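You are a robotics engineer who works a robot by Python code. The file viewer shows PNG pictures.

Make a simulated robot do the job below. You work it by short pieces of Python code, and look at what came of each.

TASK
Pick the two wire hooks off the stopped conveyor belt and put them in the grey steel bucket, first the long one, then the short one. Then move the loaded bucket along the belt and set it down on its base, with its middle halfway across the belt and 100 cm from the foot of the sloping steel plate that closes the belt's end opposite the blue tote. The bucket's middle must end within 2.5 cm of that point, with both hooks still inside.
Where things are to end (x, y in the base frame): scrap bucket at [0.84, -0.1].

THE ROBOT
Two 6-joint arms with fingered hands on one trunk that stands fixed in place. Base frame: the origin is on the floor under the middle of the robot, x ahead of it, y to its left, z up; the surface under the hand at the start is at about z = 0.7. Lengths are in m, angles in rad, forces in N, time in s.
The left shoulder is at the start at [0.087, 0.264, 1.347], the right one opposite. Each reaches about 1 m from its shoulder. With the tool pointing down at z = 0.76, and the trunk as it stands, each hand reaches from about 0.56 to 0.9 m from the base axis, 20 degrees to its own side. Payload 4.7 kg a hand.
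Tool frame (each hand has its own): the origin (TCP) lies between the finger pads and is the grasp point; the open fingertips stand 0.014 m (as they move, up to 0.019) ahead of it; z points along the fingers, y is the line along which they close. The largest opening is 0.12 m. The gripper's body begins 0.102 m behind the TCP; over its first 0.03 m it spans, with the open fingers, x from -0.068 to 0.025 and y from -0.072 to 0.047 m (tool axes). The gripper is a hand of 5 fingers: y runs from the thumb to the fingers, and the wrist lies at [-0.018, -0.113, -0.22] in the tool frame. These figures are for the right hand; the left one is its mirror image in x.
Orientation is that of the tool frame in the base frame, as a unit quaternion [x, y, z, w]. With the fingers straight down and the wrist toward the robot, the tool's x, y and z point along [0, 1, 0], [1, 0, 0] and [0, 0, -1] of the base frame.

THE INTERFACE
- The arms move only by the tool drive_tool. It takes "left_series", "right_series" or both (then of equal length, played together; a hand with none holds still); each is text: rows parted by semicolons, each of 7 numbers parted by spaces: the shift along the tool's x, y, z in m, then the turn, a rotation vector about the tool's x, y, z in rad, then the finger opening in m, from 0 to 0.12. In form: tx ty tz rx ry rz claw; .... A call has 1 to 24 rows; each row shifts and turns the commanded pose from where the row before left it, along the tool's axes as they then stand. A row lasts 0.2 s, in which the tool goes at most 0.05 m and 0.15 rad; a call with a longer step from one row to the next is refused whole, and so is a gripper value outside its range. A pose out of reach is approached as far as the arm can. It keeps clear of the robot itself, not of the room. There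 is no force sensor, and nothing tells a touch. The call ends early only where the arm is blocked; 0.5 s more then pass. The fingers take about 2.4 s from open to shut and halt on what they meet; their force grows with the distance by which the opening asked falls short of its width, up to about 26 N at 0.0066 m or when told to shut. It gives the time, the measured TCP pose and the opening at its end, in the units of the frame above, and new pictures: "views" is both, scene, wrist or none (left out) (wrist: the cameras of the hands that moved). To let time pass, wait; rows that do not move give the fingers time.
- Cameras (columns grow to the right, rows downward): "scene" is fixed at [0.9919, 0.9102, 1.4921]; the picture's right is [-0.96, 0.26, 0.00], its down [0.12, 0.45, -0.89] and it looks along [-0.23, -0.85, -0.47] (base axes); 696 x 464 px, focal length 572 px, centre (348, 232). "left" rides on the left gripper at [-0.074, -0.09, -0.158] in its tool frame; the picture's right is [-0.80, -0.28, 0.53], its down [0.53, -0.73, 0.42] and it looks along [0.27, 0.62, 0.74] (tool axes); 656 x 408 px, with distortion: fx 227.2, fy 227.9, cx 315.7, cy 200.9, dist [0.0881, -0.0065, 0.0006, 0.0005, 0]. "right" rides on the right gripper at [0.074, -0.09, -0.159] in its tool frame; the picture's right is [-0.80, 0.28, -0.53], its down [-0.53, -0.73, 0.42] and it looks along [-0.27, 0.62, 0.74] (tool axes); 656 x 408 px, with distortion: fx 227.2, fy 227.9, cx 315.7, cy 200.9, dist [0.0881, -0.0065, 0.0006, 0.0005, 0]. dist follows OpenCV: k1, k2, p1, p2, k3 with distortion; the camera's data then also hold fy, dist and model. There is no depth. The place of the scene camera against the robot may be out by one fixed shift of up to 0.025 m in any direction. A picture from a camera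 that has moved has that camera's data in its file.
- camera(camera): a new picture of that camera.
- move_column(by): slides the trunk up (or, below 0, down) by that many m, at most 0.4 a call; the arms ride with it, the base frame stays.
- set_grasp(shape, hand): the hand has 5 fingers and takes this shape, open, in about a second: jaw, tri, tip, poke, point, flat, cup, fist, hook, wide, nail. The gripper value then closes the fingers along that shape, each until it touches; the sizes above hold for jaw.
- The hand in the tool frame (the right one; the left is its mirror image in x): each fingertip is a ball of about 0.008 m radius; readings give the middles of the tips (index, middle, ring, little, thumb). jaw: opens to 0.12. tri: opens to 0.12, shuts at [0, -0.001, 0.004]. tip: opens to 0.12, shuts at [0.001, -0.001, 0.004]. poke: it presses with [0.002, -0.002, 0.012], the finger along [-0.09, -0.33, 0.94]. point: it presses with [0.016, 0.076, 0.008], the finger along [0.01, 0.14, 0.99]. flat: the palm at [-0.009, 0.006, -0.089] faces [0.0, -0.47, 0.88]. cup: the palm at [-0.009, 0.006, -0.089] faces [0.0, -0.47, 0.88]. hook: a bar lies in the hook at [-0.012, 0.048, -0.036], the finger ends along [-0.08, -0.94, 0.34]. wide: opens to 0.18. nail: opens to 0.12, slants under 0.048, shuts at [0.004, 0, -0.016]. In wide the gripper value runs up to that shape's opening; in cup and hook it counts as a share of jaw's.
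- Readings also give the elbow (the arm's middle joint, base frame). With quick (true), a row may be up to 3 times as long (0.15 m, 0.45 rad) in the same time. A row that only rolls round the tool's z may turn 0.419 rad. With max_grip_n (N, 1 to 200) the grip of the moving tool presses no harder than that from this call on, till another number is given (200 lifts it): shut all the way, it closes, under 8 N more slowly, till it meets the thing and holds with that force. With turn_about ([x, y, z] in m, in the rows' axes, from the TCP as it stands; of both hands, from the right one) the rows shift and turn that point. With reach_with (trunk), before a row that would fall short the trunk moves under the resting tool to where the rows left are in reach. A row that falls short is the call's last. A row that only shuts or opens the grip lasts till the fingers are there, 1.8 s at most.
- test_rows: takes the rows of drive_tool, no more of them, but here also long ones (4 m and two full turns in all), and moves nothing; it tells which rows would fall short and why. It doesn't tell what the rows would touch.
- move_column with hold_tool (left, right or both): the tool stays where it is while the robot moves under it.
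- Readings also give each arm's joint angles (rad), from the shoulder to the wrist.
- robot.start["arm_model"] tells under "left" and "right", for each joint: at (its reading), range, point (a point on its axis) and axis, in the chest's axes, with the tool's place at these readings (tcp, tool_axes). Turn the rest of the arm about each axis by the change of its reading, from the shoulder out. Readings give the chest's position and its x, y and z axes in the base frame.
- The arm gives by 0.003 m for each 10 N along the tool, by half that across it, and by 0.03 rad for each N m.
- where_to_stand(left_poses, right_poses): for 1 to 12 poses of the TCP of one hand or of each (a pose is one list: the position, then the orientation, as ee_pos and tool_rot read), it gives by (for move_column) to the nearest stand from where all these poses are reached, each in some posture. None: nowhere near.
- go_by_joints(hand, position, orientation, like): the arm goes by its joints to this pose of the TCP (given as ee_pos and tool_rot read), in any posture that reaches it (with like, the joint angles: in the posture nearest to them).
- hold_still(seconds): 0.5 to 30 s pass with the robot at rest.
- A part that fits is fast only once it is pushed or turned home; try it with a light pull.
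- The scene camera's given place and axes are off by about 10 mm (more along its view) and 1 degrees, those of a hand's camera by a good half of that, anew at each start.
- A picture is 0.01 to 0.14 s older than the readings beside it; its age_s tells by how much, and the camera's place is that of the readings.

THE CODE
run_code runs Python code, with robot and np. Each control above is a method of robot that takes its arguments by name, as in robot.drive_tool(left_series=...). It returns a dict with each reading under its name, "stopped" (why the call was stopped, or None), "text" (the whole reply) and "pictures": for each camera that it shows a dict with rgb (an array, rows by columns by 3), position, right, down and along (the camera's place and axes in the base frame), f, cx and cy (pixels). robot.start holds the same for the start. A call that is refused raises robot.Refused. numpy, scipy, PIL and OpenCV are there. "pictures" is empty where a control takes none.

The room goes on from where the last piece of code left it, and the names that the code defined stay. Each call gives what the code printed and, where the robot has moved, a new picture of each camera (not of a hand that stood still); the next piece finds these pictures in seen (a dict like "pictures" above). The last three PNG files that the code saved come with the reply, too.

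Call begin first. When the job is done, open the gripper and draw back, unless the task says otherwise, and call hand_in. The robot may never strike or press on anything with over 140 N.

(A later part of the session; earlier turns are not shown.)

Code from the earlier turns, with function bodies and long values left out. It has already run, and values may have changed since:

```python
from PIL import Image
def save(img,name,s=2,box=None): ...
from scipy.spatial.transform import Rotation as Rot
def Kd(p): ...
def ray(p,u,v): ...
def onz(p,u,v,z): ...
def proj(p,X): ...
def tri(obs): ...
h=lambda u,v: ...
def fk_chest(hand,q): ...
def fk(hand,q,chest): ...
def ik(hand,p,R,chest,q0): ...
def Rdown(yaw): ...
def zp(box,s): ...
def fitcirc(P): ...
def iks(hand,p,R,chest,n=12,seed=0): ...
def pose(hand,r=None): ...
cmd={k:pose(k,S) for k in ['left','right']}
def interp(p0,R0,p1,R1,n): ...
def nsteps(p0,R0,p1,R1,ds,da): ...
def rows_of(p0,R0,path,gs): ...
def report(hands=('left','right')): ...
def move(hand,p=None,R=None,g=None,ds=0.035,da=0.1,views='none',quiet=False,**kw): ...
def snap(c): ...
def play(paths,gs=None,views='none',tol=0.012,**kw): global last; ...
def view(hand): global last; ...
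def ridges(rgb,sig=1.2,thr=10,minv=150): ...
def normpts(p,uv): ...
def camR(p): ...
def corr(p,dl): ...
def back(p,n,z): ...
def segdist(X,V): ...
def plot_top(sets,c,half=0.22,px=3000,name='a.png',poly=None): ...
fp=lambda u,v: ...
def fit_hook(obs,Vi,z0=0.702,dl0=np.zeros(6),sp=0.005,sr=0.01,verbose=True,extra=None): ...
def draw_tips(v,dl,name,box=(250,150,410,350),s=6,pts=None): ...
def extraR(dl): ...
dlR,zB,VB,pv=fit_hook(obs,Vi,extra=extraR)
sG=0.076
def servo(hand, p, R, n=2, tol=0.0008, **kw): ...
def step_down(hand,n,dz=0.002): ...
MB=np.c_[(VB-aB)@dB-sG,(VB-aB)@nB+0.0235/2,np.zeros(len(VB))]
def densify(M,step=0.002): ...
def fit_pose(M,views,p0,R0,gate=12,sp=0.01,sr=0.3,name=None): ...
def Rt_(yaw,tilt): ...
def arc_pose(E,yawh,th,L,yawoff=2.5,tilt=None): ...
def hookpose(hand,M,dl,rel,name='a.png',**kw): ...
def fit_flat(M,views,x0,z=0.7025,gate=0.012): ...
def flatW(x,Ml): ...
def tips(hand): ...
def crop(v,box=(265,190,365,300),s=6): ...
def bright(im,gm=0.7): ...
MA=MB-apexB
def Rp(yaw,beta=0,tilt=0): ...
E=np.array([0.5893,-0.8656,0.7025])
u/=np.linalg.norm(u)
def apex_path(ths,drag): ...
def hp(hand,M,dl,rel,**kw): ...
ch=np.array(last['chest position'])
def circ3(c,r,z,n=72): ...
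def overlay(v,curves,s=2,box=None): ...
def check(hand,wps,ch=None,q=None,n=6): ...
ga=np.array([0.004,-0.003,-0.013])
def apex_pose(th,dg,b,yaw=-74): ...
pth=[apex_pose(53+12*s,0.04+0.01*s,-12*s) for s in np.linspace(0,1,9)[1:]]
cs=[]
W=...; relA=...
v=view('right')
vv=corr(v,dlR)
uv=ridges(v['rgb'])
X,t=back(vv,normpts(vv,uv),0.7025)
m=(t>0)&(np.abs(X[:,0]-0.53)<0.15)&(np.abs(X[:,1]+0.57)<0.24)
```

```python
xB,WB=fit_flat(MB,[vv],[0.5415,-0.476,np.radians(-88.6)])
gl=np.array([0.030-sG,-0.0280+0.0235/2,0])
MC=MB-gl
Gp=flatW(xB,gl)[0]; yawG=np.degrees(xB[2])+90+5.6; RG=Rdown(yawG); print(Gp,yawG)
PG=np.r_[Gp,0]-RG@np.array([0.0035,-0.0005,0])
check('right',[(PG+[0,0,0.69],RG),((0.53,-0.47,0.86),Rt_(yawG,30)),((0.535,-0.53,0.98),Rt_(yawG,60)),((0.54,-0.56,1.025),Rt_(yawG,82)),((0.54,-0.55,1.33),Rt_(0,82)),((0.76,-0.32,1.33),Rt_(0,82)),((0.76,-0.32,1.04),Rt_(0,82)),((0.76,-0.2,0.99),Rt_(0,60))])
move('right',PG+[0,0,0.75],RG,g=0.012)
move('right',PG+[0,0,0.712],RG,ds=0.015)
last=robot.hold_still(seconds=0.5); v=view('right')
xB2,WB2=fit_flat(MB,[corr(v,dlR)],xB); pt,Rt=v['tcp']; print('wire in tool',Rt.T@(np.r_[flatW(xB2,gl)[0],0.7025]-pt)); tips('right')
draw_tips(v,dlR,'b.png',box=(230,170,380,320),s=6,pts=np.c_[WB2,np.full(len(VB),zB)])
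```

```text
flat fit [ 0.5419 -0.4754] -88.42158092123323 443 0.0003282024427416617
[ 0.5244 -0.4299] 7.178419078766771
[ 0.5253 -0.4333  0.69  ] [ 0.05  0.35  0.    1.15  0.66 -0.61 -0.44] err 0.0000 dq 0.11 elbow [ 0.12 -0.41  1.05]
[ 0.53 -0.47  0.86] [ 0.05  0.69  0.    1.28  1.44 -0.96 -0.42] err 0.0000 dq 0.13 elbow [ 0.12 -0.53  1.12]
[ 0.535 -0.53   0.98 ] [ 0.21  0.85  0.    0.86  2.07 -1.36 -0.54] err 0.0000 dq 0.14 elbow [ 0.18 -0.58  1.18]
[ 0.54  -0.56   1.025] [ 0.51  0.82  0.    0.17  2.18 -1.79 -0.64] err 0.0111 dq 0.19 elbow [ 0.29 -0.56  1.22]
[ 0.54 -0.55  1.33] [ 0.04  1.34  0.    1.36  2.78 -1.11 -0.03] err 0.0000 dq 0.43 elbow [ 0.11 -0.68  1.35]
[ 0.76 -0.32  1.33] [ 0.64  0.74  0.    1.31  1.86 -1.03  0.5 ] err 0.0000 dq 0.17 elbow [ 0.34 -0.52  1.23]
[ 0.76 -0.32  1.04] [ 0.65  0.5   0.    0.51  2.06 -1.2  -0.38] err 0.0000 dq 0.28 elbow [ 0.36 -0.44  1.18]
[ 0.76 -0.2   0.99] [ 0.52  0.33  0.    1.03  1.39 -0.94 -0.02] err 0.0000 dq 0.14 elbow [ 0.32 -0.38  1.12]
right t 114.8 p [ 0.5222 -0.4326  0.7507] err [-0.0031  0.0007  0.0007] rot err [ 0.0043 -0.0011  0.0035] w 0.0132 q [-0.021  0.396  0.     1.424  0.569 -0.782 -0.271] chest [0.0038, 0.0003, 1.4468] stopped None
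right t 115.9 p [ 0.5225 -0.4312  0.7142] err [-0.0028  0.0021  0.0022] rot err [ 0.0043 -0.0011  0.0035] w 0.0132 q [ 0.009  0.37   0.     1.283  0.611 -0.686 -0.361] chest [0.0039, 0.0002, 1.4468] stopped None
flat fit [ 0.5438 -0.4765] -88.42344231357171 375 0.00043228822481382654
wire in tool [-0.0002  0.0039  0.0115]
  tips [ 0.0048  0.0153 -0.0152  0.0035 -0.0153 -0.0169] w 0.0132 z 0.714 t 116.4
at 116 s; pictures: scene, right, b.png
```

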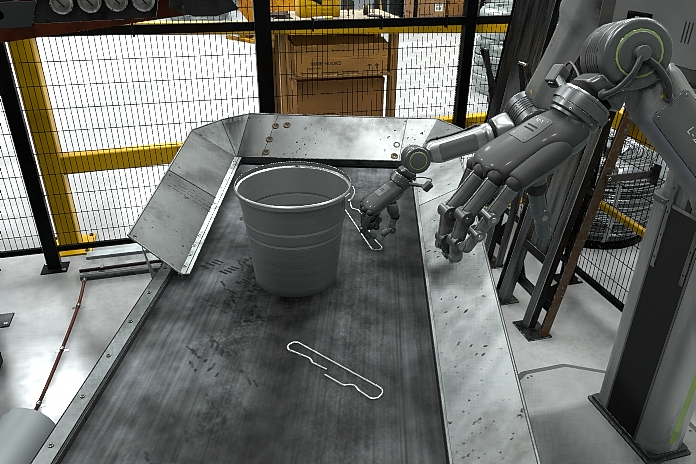

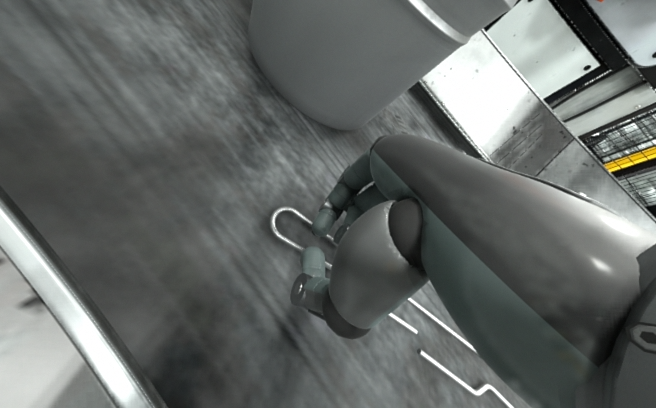

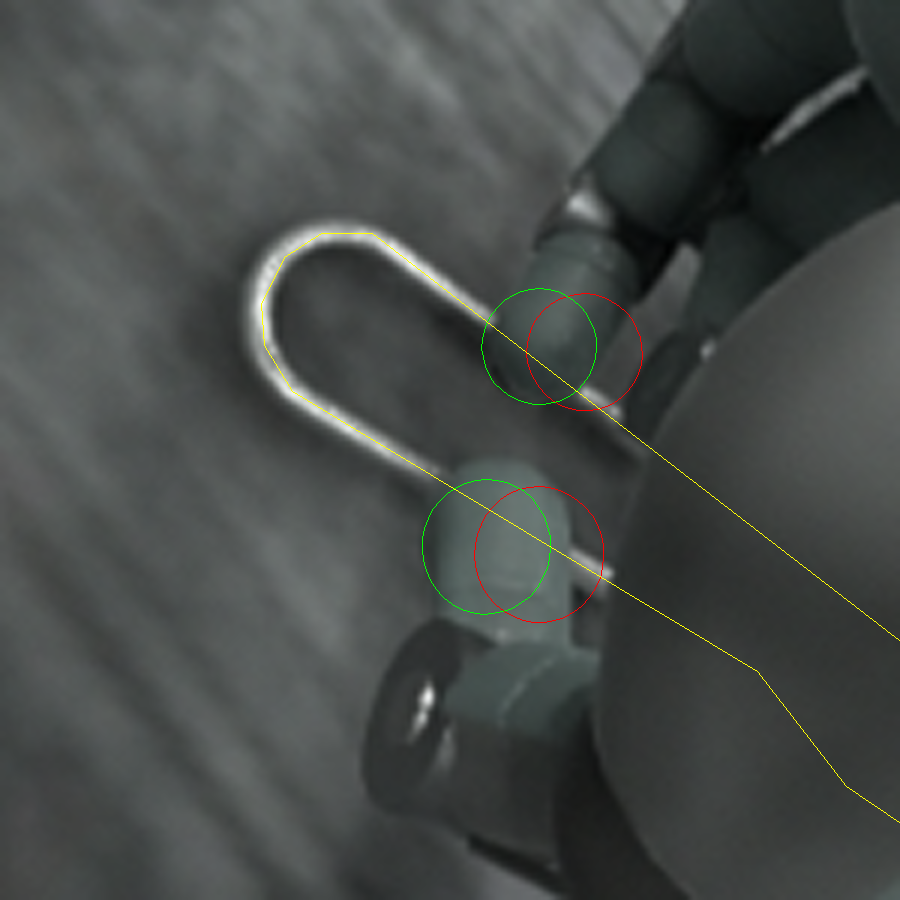

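```python
move('right',cmd['right'][0]+[0,0,0.02],quiet=True)
last=robot.move_column(by=-0.10,hold_tool='right'); print(last['stopped'],last['chest position'],last['right_ee_pos'],last['left_ee_pos'],last['right_width'])
for k in cmd: cmd[k]=pose(k)
check('right',[(PG+[0,0,0.69],RG),((0.53,-0.47,0.86),Rt_(yawG,30)),((0.535,-0.52,0.98),Rt_(yawG,60)),((0.54,-0.54,1.025),Rt_(yawG,82)),((0.56,-0.52,1.1),Rt_(0,82)),((0.6,-0.48,1.32),Rt_(0,82)),((0.76,-0.32,1.32),Rt_(0,82)),((0.76,-0.32,1.04),Rt_(0,82)),((0.76,-0.2,0.99),Rt_(0,60))])
def centre(hand,dl,M,x,gl,want,z):
    global last
    last=robot.hold_still(seconds=0.5); v=view(hand)
    x2,W2=fit_flat(M,[corr(v,dl)],x); pt,Rt=v['tcp']; w=Rt.T@(np.r_[flatW(x2,gl)[0],0.7025]-pt)
    wy=np.degrees(np.arctan2(Rt[1,1],Rt[0,1])); print('wire in tool',w,'hand yaw',wy)
    e=Rt@np.array([w[0]-want[0],w[1]-want[1],0]); c=cmd[hand][0]+[e[0],e[1],z-pt[2]]
    move(hand,c,ds=0.006,quiet=True); return x2,W2
move('right',PG+[0,0,0.712],RG,ds=0.01)
xB2,WB2=centre('right',dlR,MB,xB,gl,(0.0035,-0.002),0.704)
xB2,WB2=centre('right',dlR,MB,xB,gl,(0.0035,-0.002),0.699)
step_down('right',5,0.0018)
v=view('right'); xB2,WB2=fit_flat(MB,[corr(v,dlR)],xB); pt,Rt=v['tcp']; print('wire in tool',Rt.T@(np.r_[flatW(xB2,gl)[0],0.7025]-pt))
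Image.fromarray(bright(crop(v,(255,180,365,300),8),0.6)).save('a.png')
```

```text
None [0.0037, 0.0002, 1.3504] [0.5234, -0.4318, 0.7334] [0.6403, 0.362, 1.0511] 0.0132
[ 0.5253 -0.4333  0.69  ] [-0.02  0.43  0.    1.51  0.55 -0.86 -0.21] err 0.0000 dq 0.04 elbow [ 0.09 -0.44  0.96]
[ 0.53 -0.47  0.86] [ 0.01  0.83  0.    1.54  1.44 -1.   -0.15] err 0.0000 dq 0.15 elbow [ 0.11 -0.58  1.06]
[ 0.535 -0.52   0.98 ] [ 0.12  0.98  0.    1.19  2.15 -1.25 -0.29] err 0.0000 dq 0.15 elbow [ 0.14 -0.62  1.12]
[ 0.54  -0.54   1.025] [ 0.24  0.94  0.    0.88  2.41 -1.51 -0.27] err 0.0000 dq 0.05 elbow [ 0.19 -0.6   1.12]
[ 0.56 -0.52  1.1 ] [ 0.11  1.05  0.    1.24  2.52 -1.17 -0.09] err 0.0000 dq 0.07 elbow [ 0.14 -0.63  1.15]
[ 0.6  -0.48  1.32] [ 0.28  1.31  0.    1.49  2.56 -0.98  0.3 ] err 0.0000 dq 0.07 elbow [ 0.17 -0.67  1.26]
[ 0.76 -0.32  1.32] [ 0.74  0.81  0.    1.36  1.83 -1.05  0.67] err 0.0000 dq 0.15 elbow [ 0.36 -0.54  1.18]
[ 0.76 -0.32  1.04] [ 0.56  0.58  0.    0.96  1.97 -1.09 -0.  ] err 0.0000 dq 0.14 elbow [ 0.33 -0.47  1.07]
[ 0.76 -0.2   0.99] [ 0.53  0.39  0.    1.3   1.27 -1.03  0.29] err 0.0000 dq 0.12 elbow [ 0.32 -0.4   1.03]
right t 120.4 p [ 0.5252 -0.4339  0.7107] err [-0.0001 -0.0006 -0.0013] rot err [0.0056 0.0004 0.0035] w 0.0132 q [-0.037  0.449  0.     1.599  0.55  -0.918 -0.161] chest [0.0038, 0.0002, 1.3504] stopped None
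flat fit [ 0.543  -0.4768] -88.46738845974767 372 0.0003575480853916635
wire in tool [0.0024 0.0011 0.0085] hand yaw 7.380104152470376
flat fit [ 0.5436 -0.4772] -88.47100825240993 378 0.0004052296476006604
wire in tool [ 0.0025 -0.001   0.001 ] hand yaw 7.379963072144675
cmd z 0.6987 p [ 0.5294 -0.434   0.6992] err [-0.0002  0.0009  0.0005] rot [0.0056 0.0004 0.0035] tips [ 0.0048  0.0153 -0.0152  0.0035 -0.0153 -0.0169] tipz [0.7144 0.7161] 0.0132
cmd z 0.6969 p [ 0.529  -0.4344  0.6962] err [-0.0006  0.0005 -0.0007] rot [ 0.0043 -0.0011  0.0035] tips [ 0.0048  0.0153 -0.0152  0.0035 -0.0153 -0.0169] tipz [0.7114 0.7131] 0.0134
cmd z 0.6951 p [ 0.5298 -0.434   0.697 ] err [0.0002 0.0009 0.0019] rot [ 0.0058 -0.0025  0.0035] tips [ 0.0038  0.0138 -0.0148  0.0035 -0.0153 -0.0169] tipz [0.7119 0.7139] 0.0118
cmd z 0.6933 p [ 0.5301 -0.434   0.6967] err [0.0005 0.0009 0.0034] rot [ 0.006  -0.0053  0.0035] tips [ 0.0038  0.0138 -0.0148  0.0035 -0.0153 -0.0169] tipz [0.7116 0.7135] 0.0117
cmd z 0.6915 p [ 0.531  -0.4352  0.6957] err [ 0.0014 -0.0003  0.0042] rot [ 0.0035 -0.0111  0.0035] tips [ 0.0038  0.0138 -0.0148  0.0035 -0.0153 -0.0169] tipz [0.7107 0.7124] 0.012
flat fit [ 0.5442 -0.4774] -88.28266451667865 359 0.0005770141858589459
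wire in tool [ 0.0038 -0.0039 -0.0068]
at 125 s; pictures: scene, right, left, a.png
```

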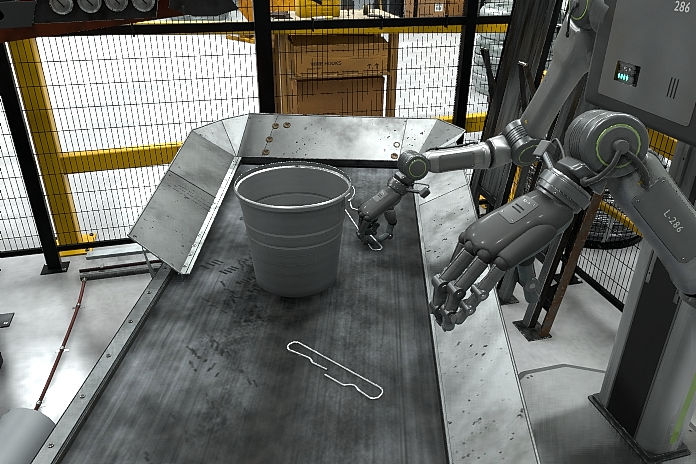

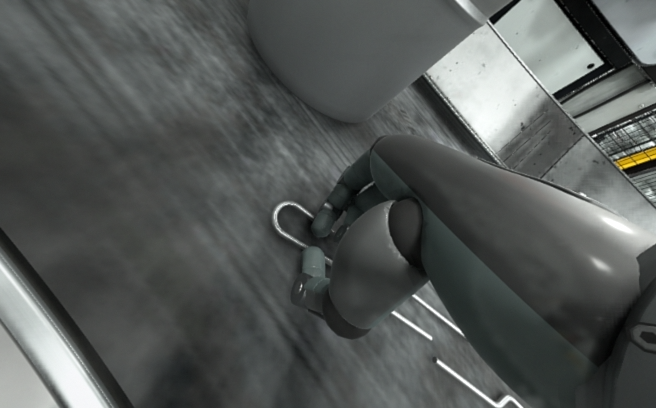

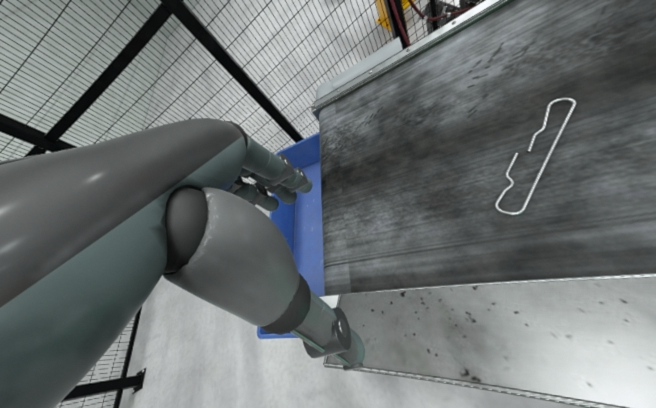

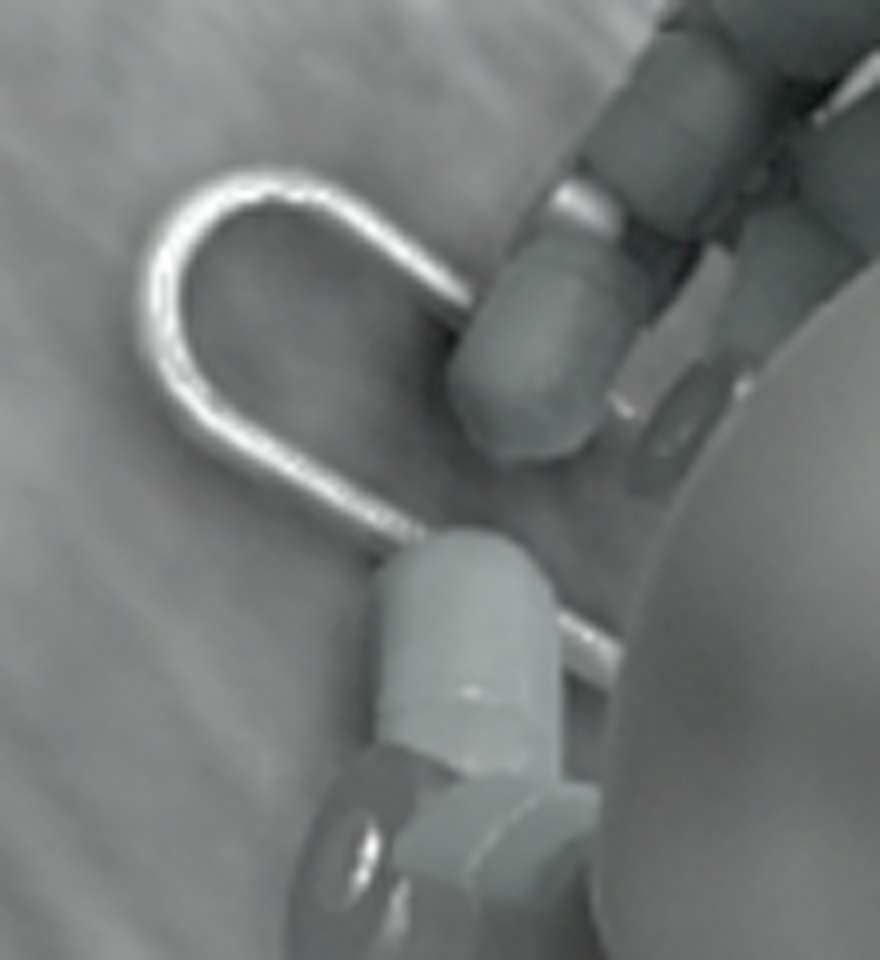

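```python
c=cmd['right'][0].copy(); c[2]=0.699; move('right',c,quiet=True,ds=0.004)
move('right',cmd['right'][0]+RG@[0,-0.0035,0],quiet=True)
v=view('right'); xB2,WB2=fit_flat(MB,[corr(v,dlR)],xB); pt,Rt=v['tcp']; print('wire in tool',Rt.T@(np.r_[flatW(xB2,gl)[0],0.7025]-pt))
step_down('right',5,0.0018)
v=view('right'); xB2,WB2=fit_flat(MB,[corr(v,dlR)],xB); pt,Rt=v['tcp']; print('wire in tool',Rt.T@(np.r_[flatW(xB2,gl)[0],0.7025]-pt))
Image.fromarray(bright(crop(v,(255,180,365,300),8),0.6)).save('a.png')
```

```text
flat fit [ 0.5417 -0.4773] -88.40676820356788 360 0.00038795449476513016
wire in tool [ 0.0029 -0.0002 -0.0035]
cmd z 0.6972 p [ 0.5257 -0.4349  0.6971] err [-0.0005  0.0004 -0.0001] rot [0.0028 0.0002 0.0035] tips [ 0.0026  0.0157 -0.0132  0.0032 -0.0157 -0.0159] tipz [0.7103 0.713 ] 0.0121
cmd z 0.6954 p [ 0.5248 -0.4344  0.6959] err [-0.0014  0.0009  0.0005] rot [ 0.0043 -0.0011  0.0035] tips [ 0.0045  0.0155 -0.0152  0.003  -0.0145 -0.0169] tipz [0.7111 0.7128] 0.0128
cmd z 0.6936 p [ 0.5252 -0.4343  0.6959] err [-0.001   0.001   0.0023] rot [ 0.0032 -0.0055  0.0035] tips [ 0.0039  0.0137 -0.0153  0.003  -0.0145 -0.0169] tipz [0.7113 0.7127] 0.012
cmd z 0.6918 p [ 0.5278 -0.4337  0.6957] err [0.0016 0.0016 0.0039] rot [ 0.0005 -0.0085  0.0035] tips [ 0.0039  0.0137 -0.0153  0.003  -0.0145 -0.0169] tipz [0.7111 0.7125] 0.012
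cmd z 0.6900 p [ 0.528  -0.4337  0.6955] err [0.0018 0.0016 0.0055] rot [ 0.0022 -0.0126  0.0035] tips [ 0.0039  0.0137 -0.0153  0.003  -0.0145 -0.0169] tipz [0.711  0.7122] 0.0117
flat fit [ 0.5425 -0.4769] -88.40469953925474 349 0.0004064526401957998
wire in tool [ 0.0027 -0.0026 -0.007 ]
at 131 s; pictures: scene, right, a.png
```

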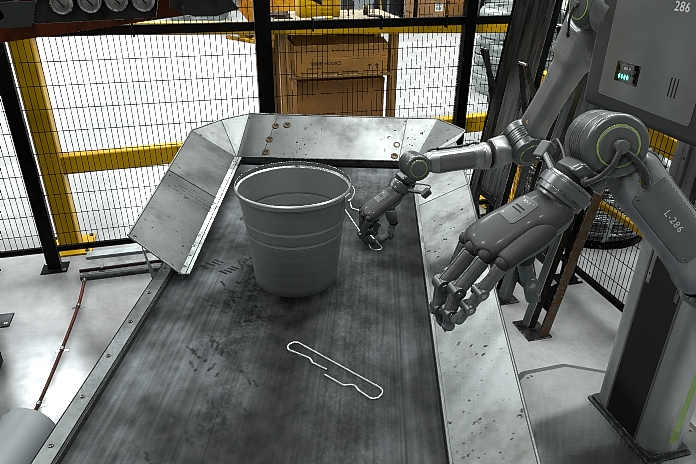

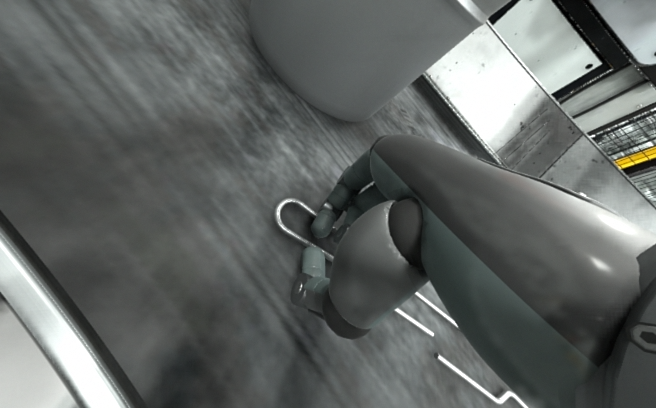

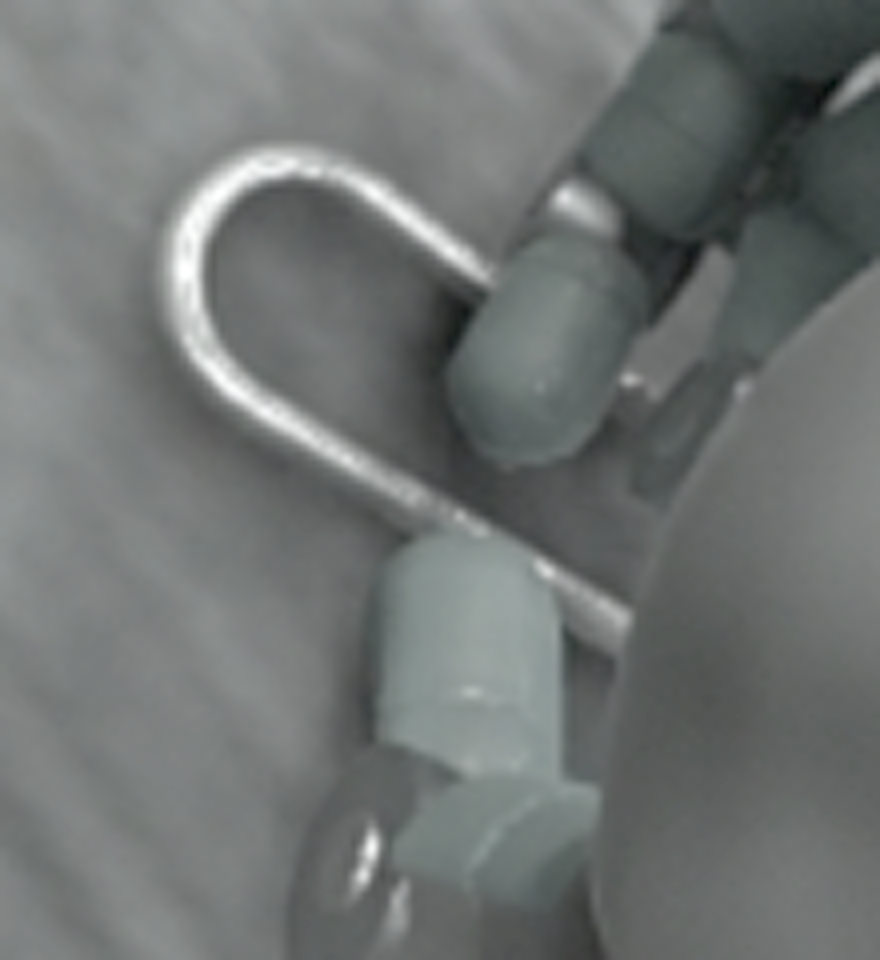

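```python
pt,Rt=pose('right'); RH=Rot.from_euler('z',xB2[2]).as_matrix()
relC=(Rt.T@(np.r_[flatW(xB2,gl)[0],0.7025]-pt),Rt.T@RH)
cs=[]
def chk():
    global relC,W
    relC,W=hookpose('right',MC,dlR,relC,name=None,gate=6); tips('right'); cs.append(crop(view('right'),(255,180,365,300),4))
for F in [5,5,9,12]:
    move('right',g=0.0,max_grip_n=F,quiet=True); last=robot.hold_still(seconds=0.8); chk()
report(['right'])
Image.fromarray(bright(np.vstack([np.hstack(cs[:2]),np.hstack(cs[2:])]),0.6)).save('a.png')
```

```text
[371] w 0.0026 grip pt in tool [ 0.0022 -0.003  -0.0104] axis in tool [-0.9946 -0.1038  0.0016] y [-0.1037  0.9943  0.0241] axis [ 0.0277 -0.9996 -0.0007] lowest [ 0.561  -0.7532  0.7024] highest [ 0.521  -0.4042  0.703 ]
  tips [ 0.0052  0.0078 -0.0151  0.0028 -0.0109 -0.0172] w 0.0026 z 0.6926 t 132.7
[378] w 0.0026 grip pt in tool [ 0.0024 -0.0035 -0.0113] axis in tool [-0.9949 -0.1011  0.0061] y [-0.1009  0.9945  0.028 ] axis [ 0.0304 -0.9995 -0.0052] lowest [ 0.5613 -0.753   0.7018] highest [ 0.5203 -0.4042  0.704 ]
  tips [ 0.0052  0.0078 -0.0151  0.0028 -0.0109 -0.0172] w 0.0026 z 0.6926 t 133.8
[372] w 0.0017 grip pt in tool [ 0.0028 -0.0036 -0.0115] axis in tool [-0.9952 -0.0979  0.007 ] y [-0.0976  0.9948  0.0272] axis [ 0.0309 -0.9995 -0.006 ] lowest [ 0.5612 -0.7529  0.7018] highest [ 0.5201 -0.4041  0.7044]
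  tips [ 0.0054  0.0073 -0.0155  0.0028 -0.0109 -0.0172] w 0.0017 z 0.6927 t 135.1
[363] w 0.0017 grip pt in tool [ 0.0024 -0.0034 -0.0111] axis in tool [-0.9945 -0.1048  0.0051] y [-0.1046  0.9942  0.0266] axis [ 0.0295 -0.9996 -0.0042] lowest [ 0.561 -0.753  0.702] highest [ 0.5204 -0.4041  0.7039]
  tips [ 0.0054  0.0073 -0.0155  0.0026 -0.0107 -0.0172] w 0.0017 z 0.6927 t 136.5
right t 136.5 p [ 0.5277 -0.4336  0.6927] err [0.0015 0.0017 0.0027] rot err [-0.0006 -0.0128  0.0092] w 0.0017 q [-0.031  0.433  0.     1.539  0.555 -0.862 -0.202] chest [0.0031, 0.0008, 1.3496] stopped None
at 137 s; pictures: scene, right, a.png
```

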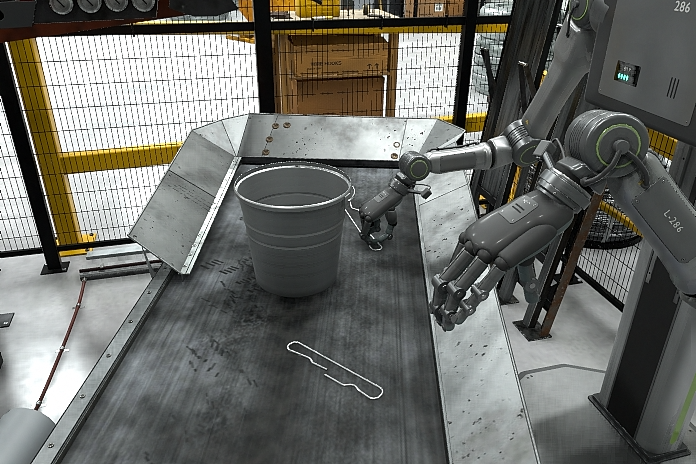

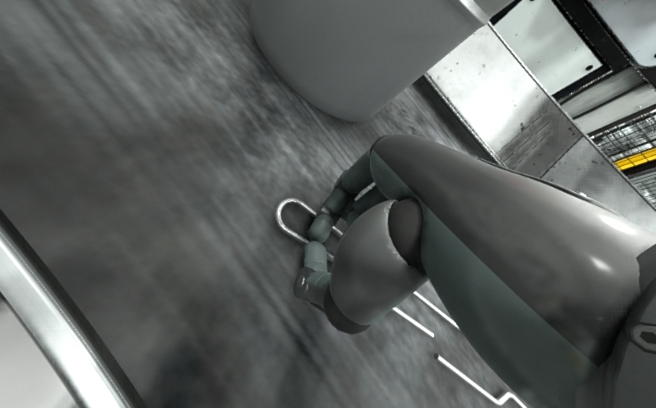

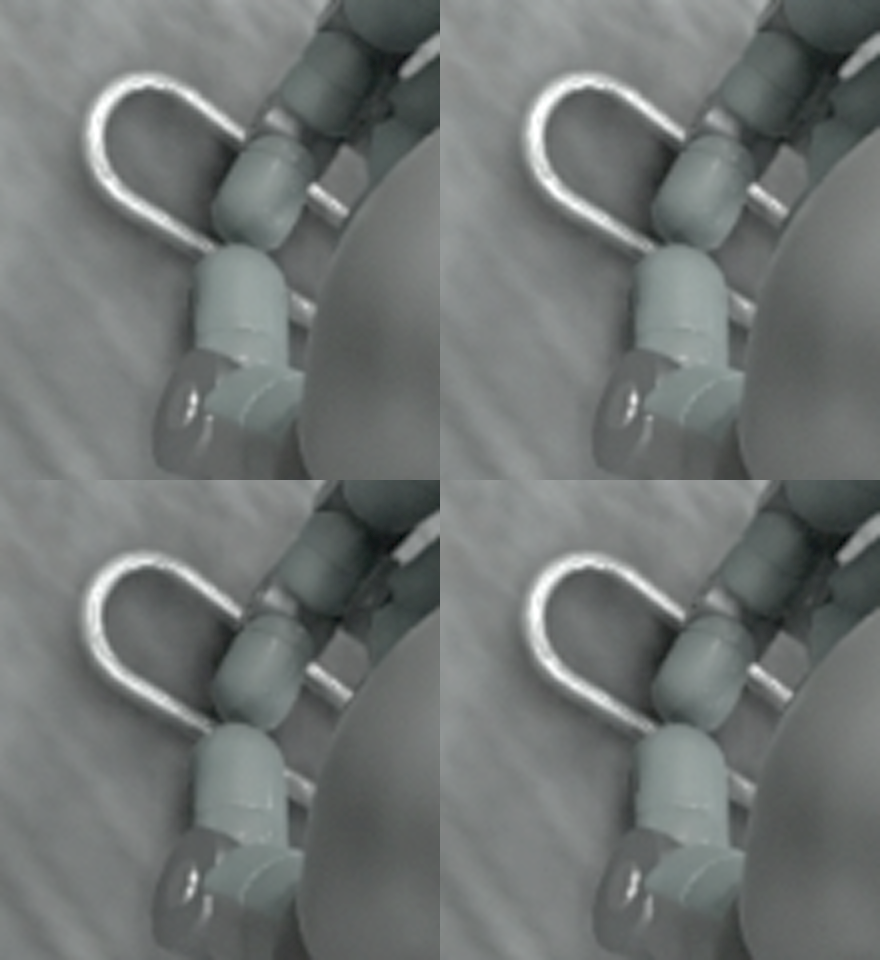

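```python
cs=[]
move('right',g=0.0,max_grip_n=18,quiet=True); last=robot.hold_still(seconds=0.8); chk()
# rigid rotation of the hand about the hook's far end, axis = tool y
p0,R0=cmd['right']; pm,Rm=pose('right')
p0=np.array([p0[0],p0[1],pm[2]])
Ef=W[W[:,1].argmin()].copy(); Ef[2]=0.7025; ax=R0[:,1].copy(); uu=R0[:,0].copy(); print(Ef,p0)
def tilt_pose(th,drag):
    Q=Rot.from_rotvec(ax*np.radians(th)).as_matrix()
    return Ef+uu*drag+Q@(p0-Ef),Q@R0
play({'right':[tilt_pose(t,0) for t in np.linspace(0,5,9)[1:]]}); chk()
play({'right':[tilt_pose(5,d) for d in [0.01,0.02,0.01,0,-0.01,0]]}); chk()
last=robot.hold_still(seconds=8); chk()
Image.fromarray(bright(np.vstack([np.hstack(cs[:2]),np.hstack(cs[2:])]),0.6)).save('a.png')
```

```text
[365] w 0.0009 grip pt in tool [ 0.0027 -0.0034 -0.0112] axis in tool [-0.9948 -0.1014  0.0071] y [-0.1012  0.9944  0.0299] axis [ 0.0301 -0.9995 -0.0048] lowest [ 0.5611 -0.7529  0.702 ] highest [ 0.5203 -0.404   0.7042]
  tips [ 0.0054  0.0073 -0.0155  0.0026 -0.0109 -0.0164] w 0.0009 z 0.6929 t 137.8
[ 0.5382 -0.7627  0.7025] [ 0.5262 -0.4353  0.6929]
[343] w 0.0004 grip pt in tool [ 0.0045 -0.0009 -0.0093] axis in tool [-0.9967 -0.0816 -0.0013] y [-0.0816  0.9959  0.038 ] axis [ 0.044  -0.9954 -0.0848] lowest [ 0.5598 -0.759   0.7022] highest [ 0.5287 -0.3932  0.734 ]
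  tips [ 0.0058  0.008  -0.0151  0.0048 -0.0094 -0.0154] w 0.0004 z 0.7214 t 139.8
[292] w 0.0004 grip pt in tool [ 0.0042 -0.0007 -0.0087] axis in tool [-0.9985 -0.0547 -0.0007] y [-0.0547  0.9978  0.0362] axis [ 0.0724 -0.9939 -0.0827] lowest [ 0.569  -0.7577  0.7029] highest [ 0.5275 -0.3928  0.7338]
  tips [ 0.0058  0.008  -0.0151  0.0048 -0.0094 -0.0154] w 0.0004 z 0.7219 t 141.5
[309] w 0.0004 grip pt in tool [ 0.0028 -0.001  -0.0085] axis in tool [-0.9985 -0.0545 -0.002 ] y [-0.0545  0.9984  0.017 ] axis [ 0.0726 -0.994  -0.0814] lowest [ 0.5688 -0.7594  0.7031] highest [ 0.5272 -0.3945  0.7333]
  tips [ 0.004   0.0075 -0.0148  0.0028 -0.0105 -0.0156] w 0.0004 z 0.7216 t 149.5
at 150 s; pictures: scene, right, a.png
```

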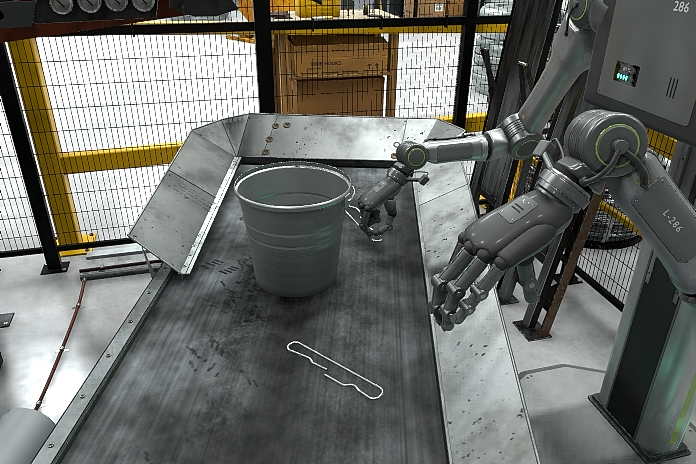

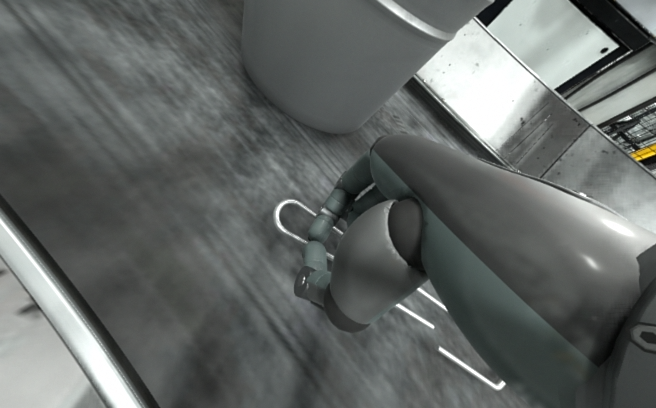

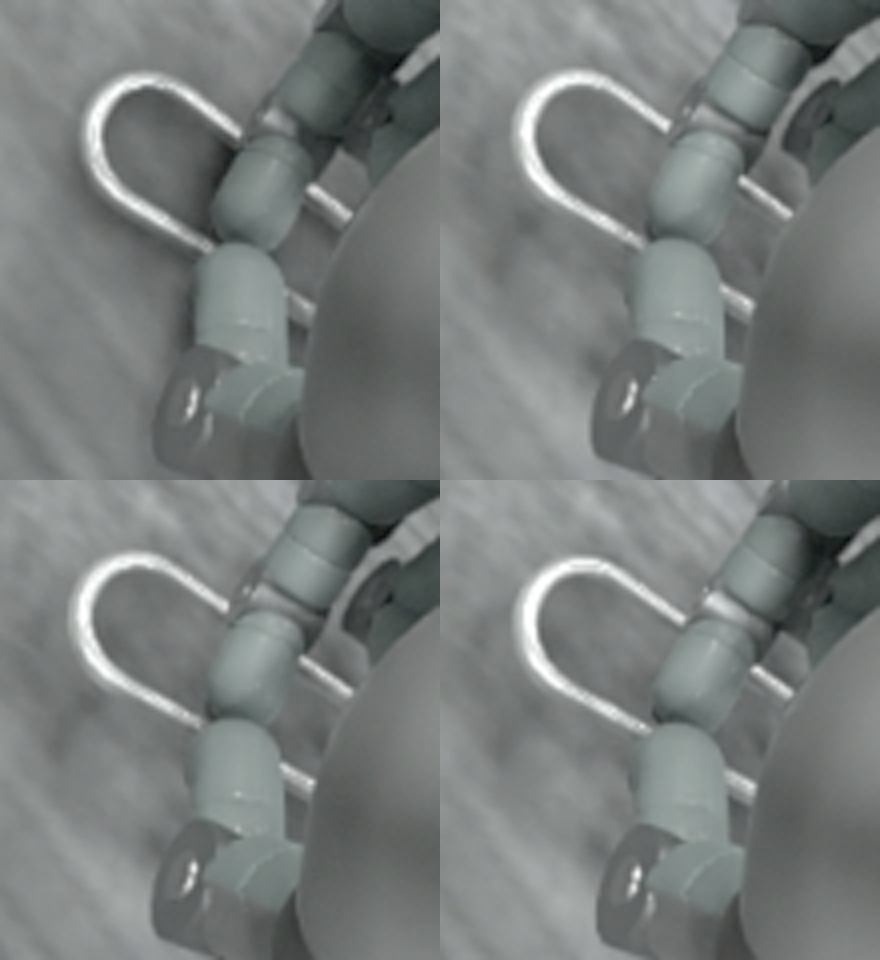

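```python
cs=[]
play({'right':[tilt_pose(t,0) for t in np.linspace(5,0,7)[1:]]})
move('right',cmd['right'][0]+[0,0,-0.004],ds=0.002,quiet=True); chk()
move('right',g=0.0,max_grip_n=26,quiet=True); last=robot.hold_still(seconds=1.5); chk()
play({'right':[tilt_pose(t,0) for t in np.linspace(0,5,9)]}); chk()
last=robot.hold_still(seconds=8); chk()
Image.fromarray(bright(np.vstack([np.hstack(cs[:2]),np.hstack(cs[2:])]),0.6)).save('a.png')
```

```text
[292] w 0.0007 grip pt in tool [ 0.0031 -0.0026 -0.0093] axis in tool [-0.9983 -0.0583  0.0075] y [-0.0581  0.998   0.0232] axis [ 0.0705 -0.9975 -0.0046] lowest [ 0.575  -0.752   0.7034] highest [ 0.5201 -0.4051  0.7053]
  tips [ 0.0044  0.0068 -0.016   0.0035 -0.0107 -0.0162] w 0.0007 z 0.6959 t 151.9
[302] w 0.001 grip pt in tool [ 0.0031 -0.0024 -0.0091] axis in tool [-0.9982 -0.0592  0.0064] y [-0.059   0.998   0.0226] axis [ 0.0696 -0.9976 -0.0035] lowest [ 0.5748 -0.752   0.7035] highest [ 0.5202 -0.405   0.7051]
  tips [ 0.0044  0.0068 -0.016   0.0035 -0.0107 -0.0162] w 0.001 z 0.6959 t 153.8
[303] w 0.0001 grip pt in tool [ 0.0034 -0.0028 -0.01  ] axis in tool [-0.9983 -0.0582 -0.0001] y [-0.0582  0.9981  0.0213] axis [ 0.0688 -0.9939 -0.0861] lowest [ 0.5676 -0.759   0.7025] highest [ 0.5274 -0.3941  0.7346]
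  tips [ 0.0046  0.0074 -0.0152  0.0035 -0.0107 -0.0162] w 0.0001 z 0.7212 t 156.1
[308] w 0.0001 grip pt in tool [ 0.0037 -0.0028 -0.0099] axis in tool [-0.9984 -0.0574 -0.0011] y [-0.0574  0.9981  0.0205] axis [ 0.0696 -0.9939 -0.0852] lowest [ 0.5677 -0.7587  0.7025] highest [ 0.5272 -0.3938  0.7342]
  tips [ 0.0046  0.0074 -0.0152  0.0035 -0.0107 -0.0162] w 0.0001 z 0.7209 t 164.1
at 164 s; pictures: scene, a.png
```

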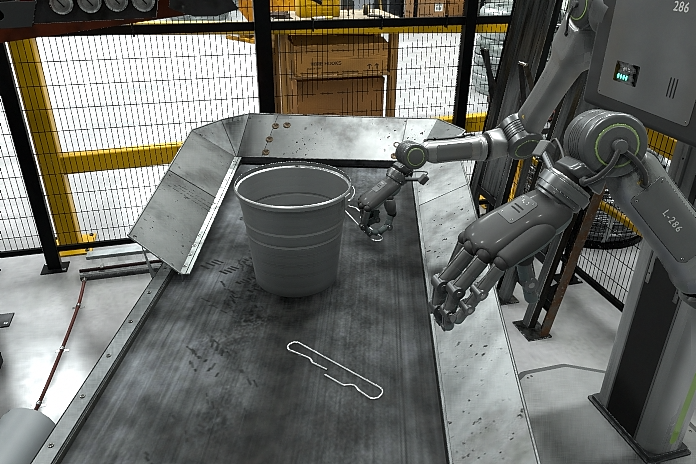

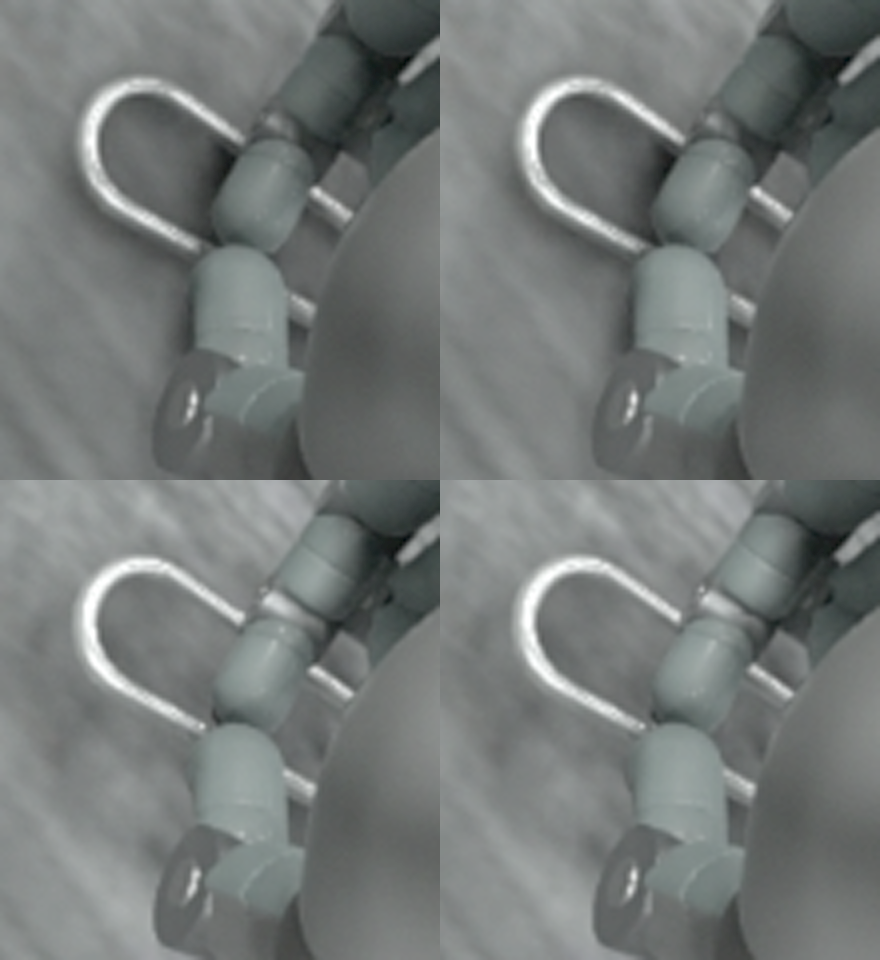

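```python
cs=[]
def seat_ok():
    a=relC[1][:,0]
    return relC[0][2]<-0.0078 and abs(a[2])<0.08
th0,d0=5,0
for th,dg in [(15,0.04),(28,0.09),(42,0.14)]:
    n=12
    if not play({'right':[tilt_pose(t,d) for t,d in zip(np.linspace(th0,th,n+1)[1:],np.linspace(d0,dg,n+1)[1:])]}): break
    th0,d0=th,dg; last=robot.hold_still(seconds=0.5); chk()
    if not seat_ok(): print('halt'); break
Image.fromarray(bright(np.hstack(cs),0.7)).save('a.png')
```

```text
[303] w 0.0001 grip pt in tool [ 0.0042 -0.0024 -0.0085] axis in tool [-0.9989 -0.0459  0.0011] y [-0.0458  0.9987  0.0219] axis [ 0.0726 -0.9645 -0.2538] lowest [ 0.5642 -0.7194  0.7031] highest [ 0.5226 -0.3655  0.797 ]
  tips [ 0.0046  0.0074 -0.0152  0.0035 -0.0107 -0.0162] w 0.0001 z 0.7782 t 167.7
[309] w 0.0001 grip pt in tool [ 0.0048 -0.0034 -0.0084] axis in tool [-0.9989 -0.0468 -0.0077] y [-0.047   0.9987  0.0196] axis [ 0.0645 -0.8863 -0.4586] lowest [ 0.5409 -0.6728  0.7038] highest [ 0.5274 -0.3433  0.8735]
  tips [ 0.0046  0.0074 -0.0152  0.0035 -0.0107 -0.0162] w 0.0001 z 0.8463 t 171.1
[272] w 0.0001 grip pt in tool [ 0.0039 -0.0038 -0.0085] axis in tool [-0.9989 -0.0465 -0.009 ] y [-0.0466  0.9988  0.0134] axis [ 0.0479 -0.7491 -0.6607] lowest [ 0.535  -0.6231  0.7032] highest [ 0.5276 -0.3443  0.9478]
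  tips [ 0.0046  0.0074 -0.0152  0.0035 -0.0107 -0.0162] w 0.0001 z 0.9135 t 174.5
at 175 s; pictures: scene, right, a.png
```

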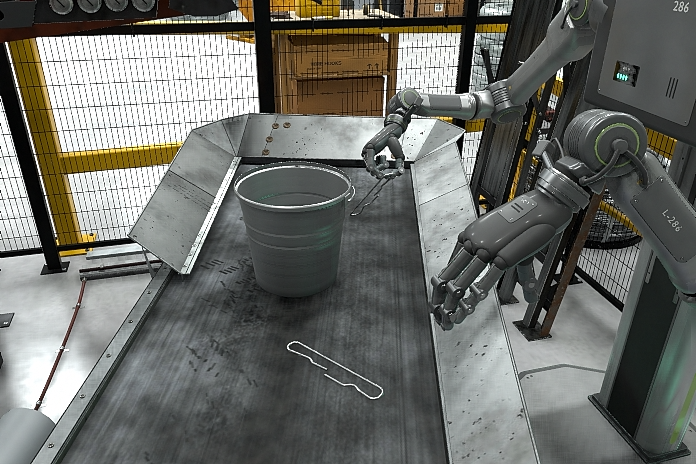

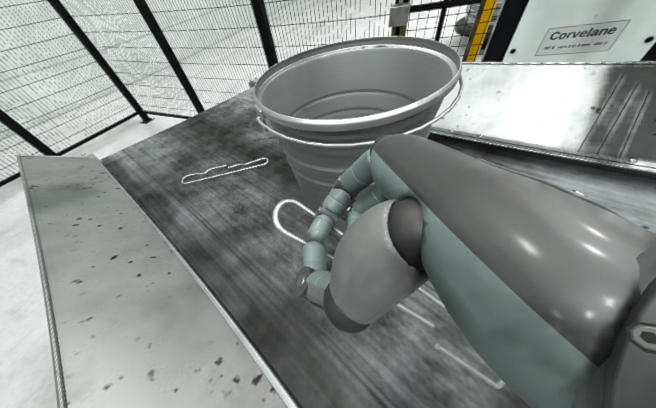

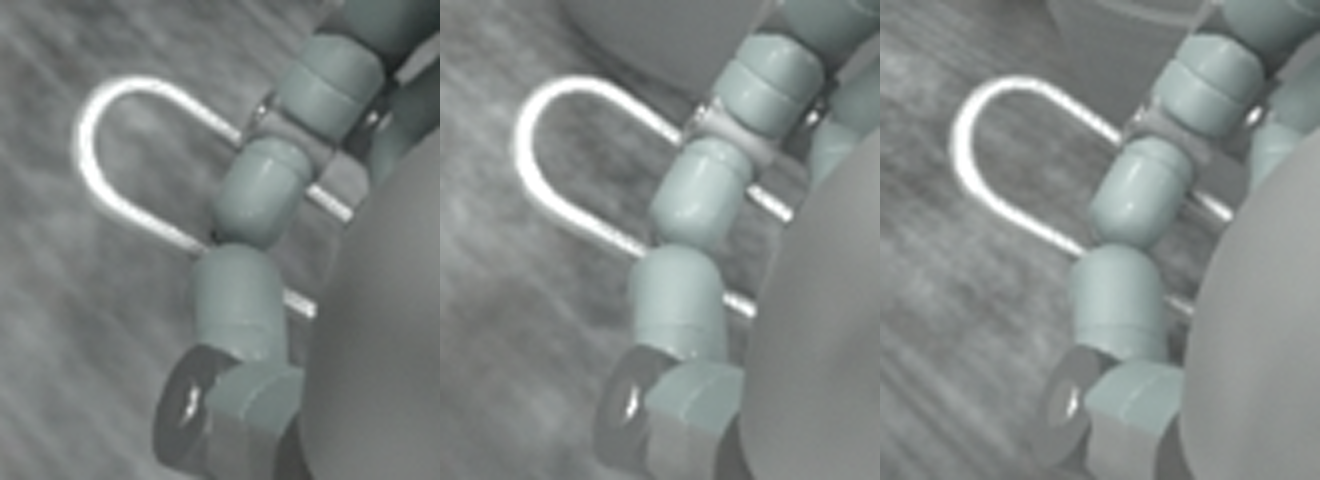

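```python
cs=[]; l0=0
def tp2(t,d,l):
    p,R=tilt_pose(t,d); return p+[0,0,l],R
check('right',[tp2(58,0.17,0.001),tp2(72,0.18,0.003),tp2(85,0.19,0.008)])
for th,dg,l in [(58,0.17,0.001),(72,0.18,0.003),(85,0.19,0.008)]:
    n=12
    if not play({'right':[tp2(th0+(th-th0)*s,d0+(dg-d0)*s,l0+(l-l0)*s) for s in np.linspace(0,1,n+1)[1:]]}): break
    th0,d0,l0=th,dg,l; last=robot.hold_still(seconds=0.5); chk()
    if not seat_ok(): print('halt'); break
report(['right'])
Image.fromarray(bright(np.hstack(cs),0.9)).save('a.png')
```

```text
[ 0.5231 -0.4108  0.9751] [ 0.02  0.9   0.    1.58  1.94 -1.03 -0.04] err 0.0000 dq 0.10 elbow [ 0.11 -0.6   1.09]
[ 0.5307 -0.4714  1.0129] [ 0.08  0.95  0.    1.3   2.28 -1.21 -0.18] err 0.0000 dq 0.07 elbow [ 0.13 -0.61  1.11]
[ 0.5384 -0.5328  1.0347] [ 0.22  0.94  0.    0.92  2.45 -1.49 -0.23] err 0.0000 dq 0.07 elbow [ 0.18 -0.6   1.11]
[135] w 0.0001 grip pt in tool [ 0.0055 -0.0038 -0.0078] axis in tool [-0.9995 -0.0254  0.0188] y [-0.0252  0.9996  0.0123] axis [ 0.0378 -0.52   -0.8533] lowest [ 0.5361 -0.5861  0.6996] highest [ 0.5324 -0.392   1.0157]
  tips [ 0.0046  0.0074 -0.0152  0.0035 -0.0107 -0.0162] w 0.0001 z 0.9737 t 178.8
halt
right t 178.8 p [ 0.5225 -0.4102  0.9737] err [-0.0006  0.0006 -0.0014] rot err [-0.0082 -0.0012 -0.0043] w 0.0001 q [-0.002  0.911  0.     1.625  1.93  -1.007 -0.024] chest [0.004, -0.0022, 1.3511] stopped None
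at 179 s; pictures: scene, right, a.png
```

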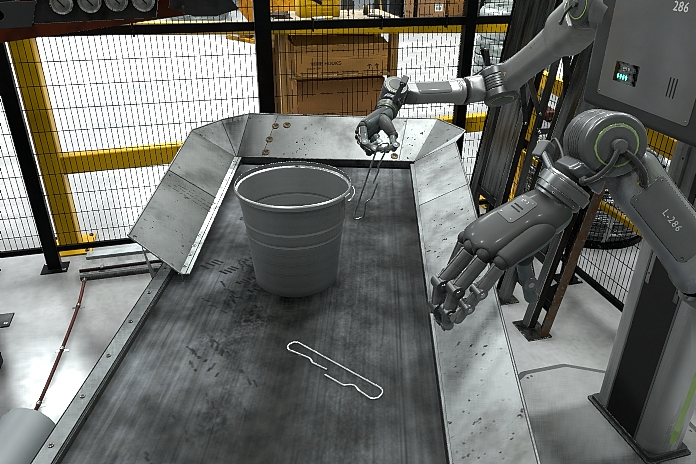

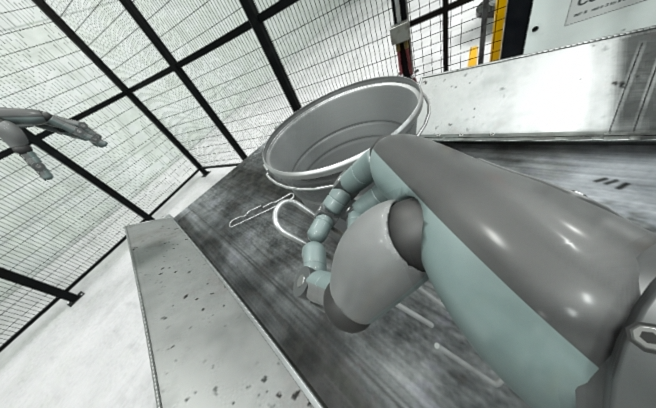

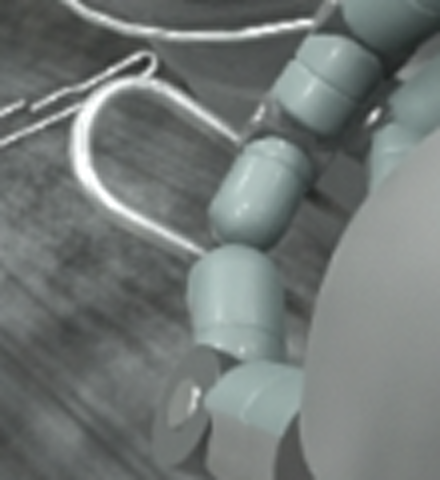

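```python
def chk():
    global relC,W
    v=view('right'); v['minv']=90; v['thr']=3; pt,Rt=v['tcp']
    ph,Rh,ns=fit_pose(MC,[corr(v,dlR)],pt+Rt@relC[0],Rt@relC[1],gate=5,sp=0.002,sr=0.1)
    relC=(Rt.T@(ph-pt),Rt.T@Rh); W=ph+MC@Rh.T
    print(ns,'seat',relC[0],'axis in tool',relC[1][:,0],'lowest',W[W[:,2].argmin()]); tips('right'); cs.append(crop(v,(255,180,365,300),4))
cs=[]; chk()
for th,dg,l in [(72,0.18,0.004),(85,0.19,0.012)]:
    n=12
    if not play({'right':[tp2(th0+(th-th0)*s,d0+(dg-d0)*s,l0+(l-l0)*s) for s in np.linspace(0,1,n+1)[1:]]}): break
    th0,d0,l0=th,dg,l; last=robot.hold_still(seconds=0.5); chk()
    if relC[0][2]>-0.0065: print('halt'); break
report(['right'])
Image.fromarray(bright(np.hstack(cs),0.9)).save('a.png')
```

```text
[316] seat [ 0.0056 -0.0037 -0.0076] axis in tool [-0.9995 -0.0307  0.0096] lowest [ 0.5347 -0.5887  0.7012]
  tips [ 0.0046  0.0074 -0.0152  0.0035 -0.0107 -0.0162] w 0.0001 z 0.9737 t 178.8
[323] seat [ 0.0059 -0.0025 -0.008 ] axis in tool [-0.9987 -0.0426  0.0291] lowest [ 0.5309 -0.5713  0.7041]
  tips [ 0.0046  0.0074 -0.0152  0.0035 -0.0107 -0.0162] w 0.0001 z 1.0134 t 182.2
[226] seat [ 0.0066 -0.0015 -0.0083] axis in tool [-0.9985 -0.0459  0.0287] lowest [ 0.5304 -0.5624  0.7157]
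  tips [ 0.0046  0.0074 -0.0152  0.0035 -0.0107 -0.0162] w 0.0001 z 1.039 t 186.2
right t 186.2 p [ 0.5376 -0.5323  1.039 ] err [-0.0008  0.0005  0.0003] rot err [-0.0046 -0.0049 -0.0009] w 0.0001 q [ 0.183  0.955  0.     0.995  2.473 -1.452 -0.216] chest [0.0043, -0.0027, 1.351] stopped None
at 186 s; pictures: scene, right, a.png
```

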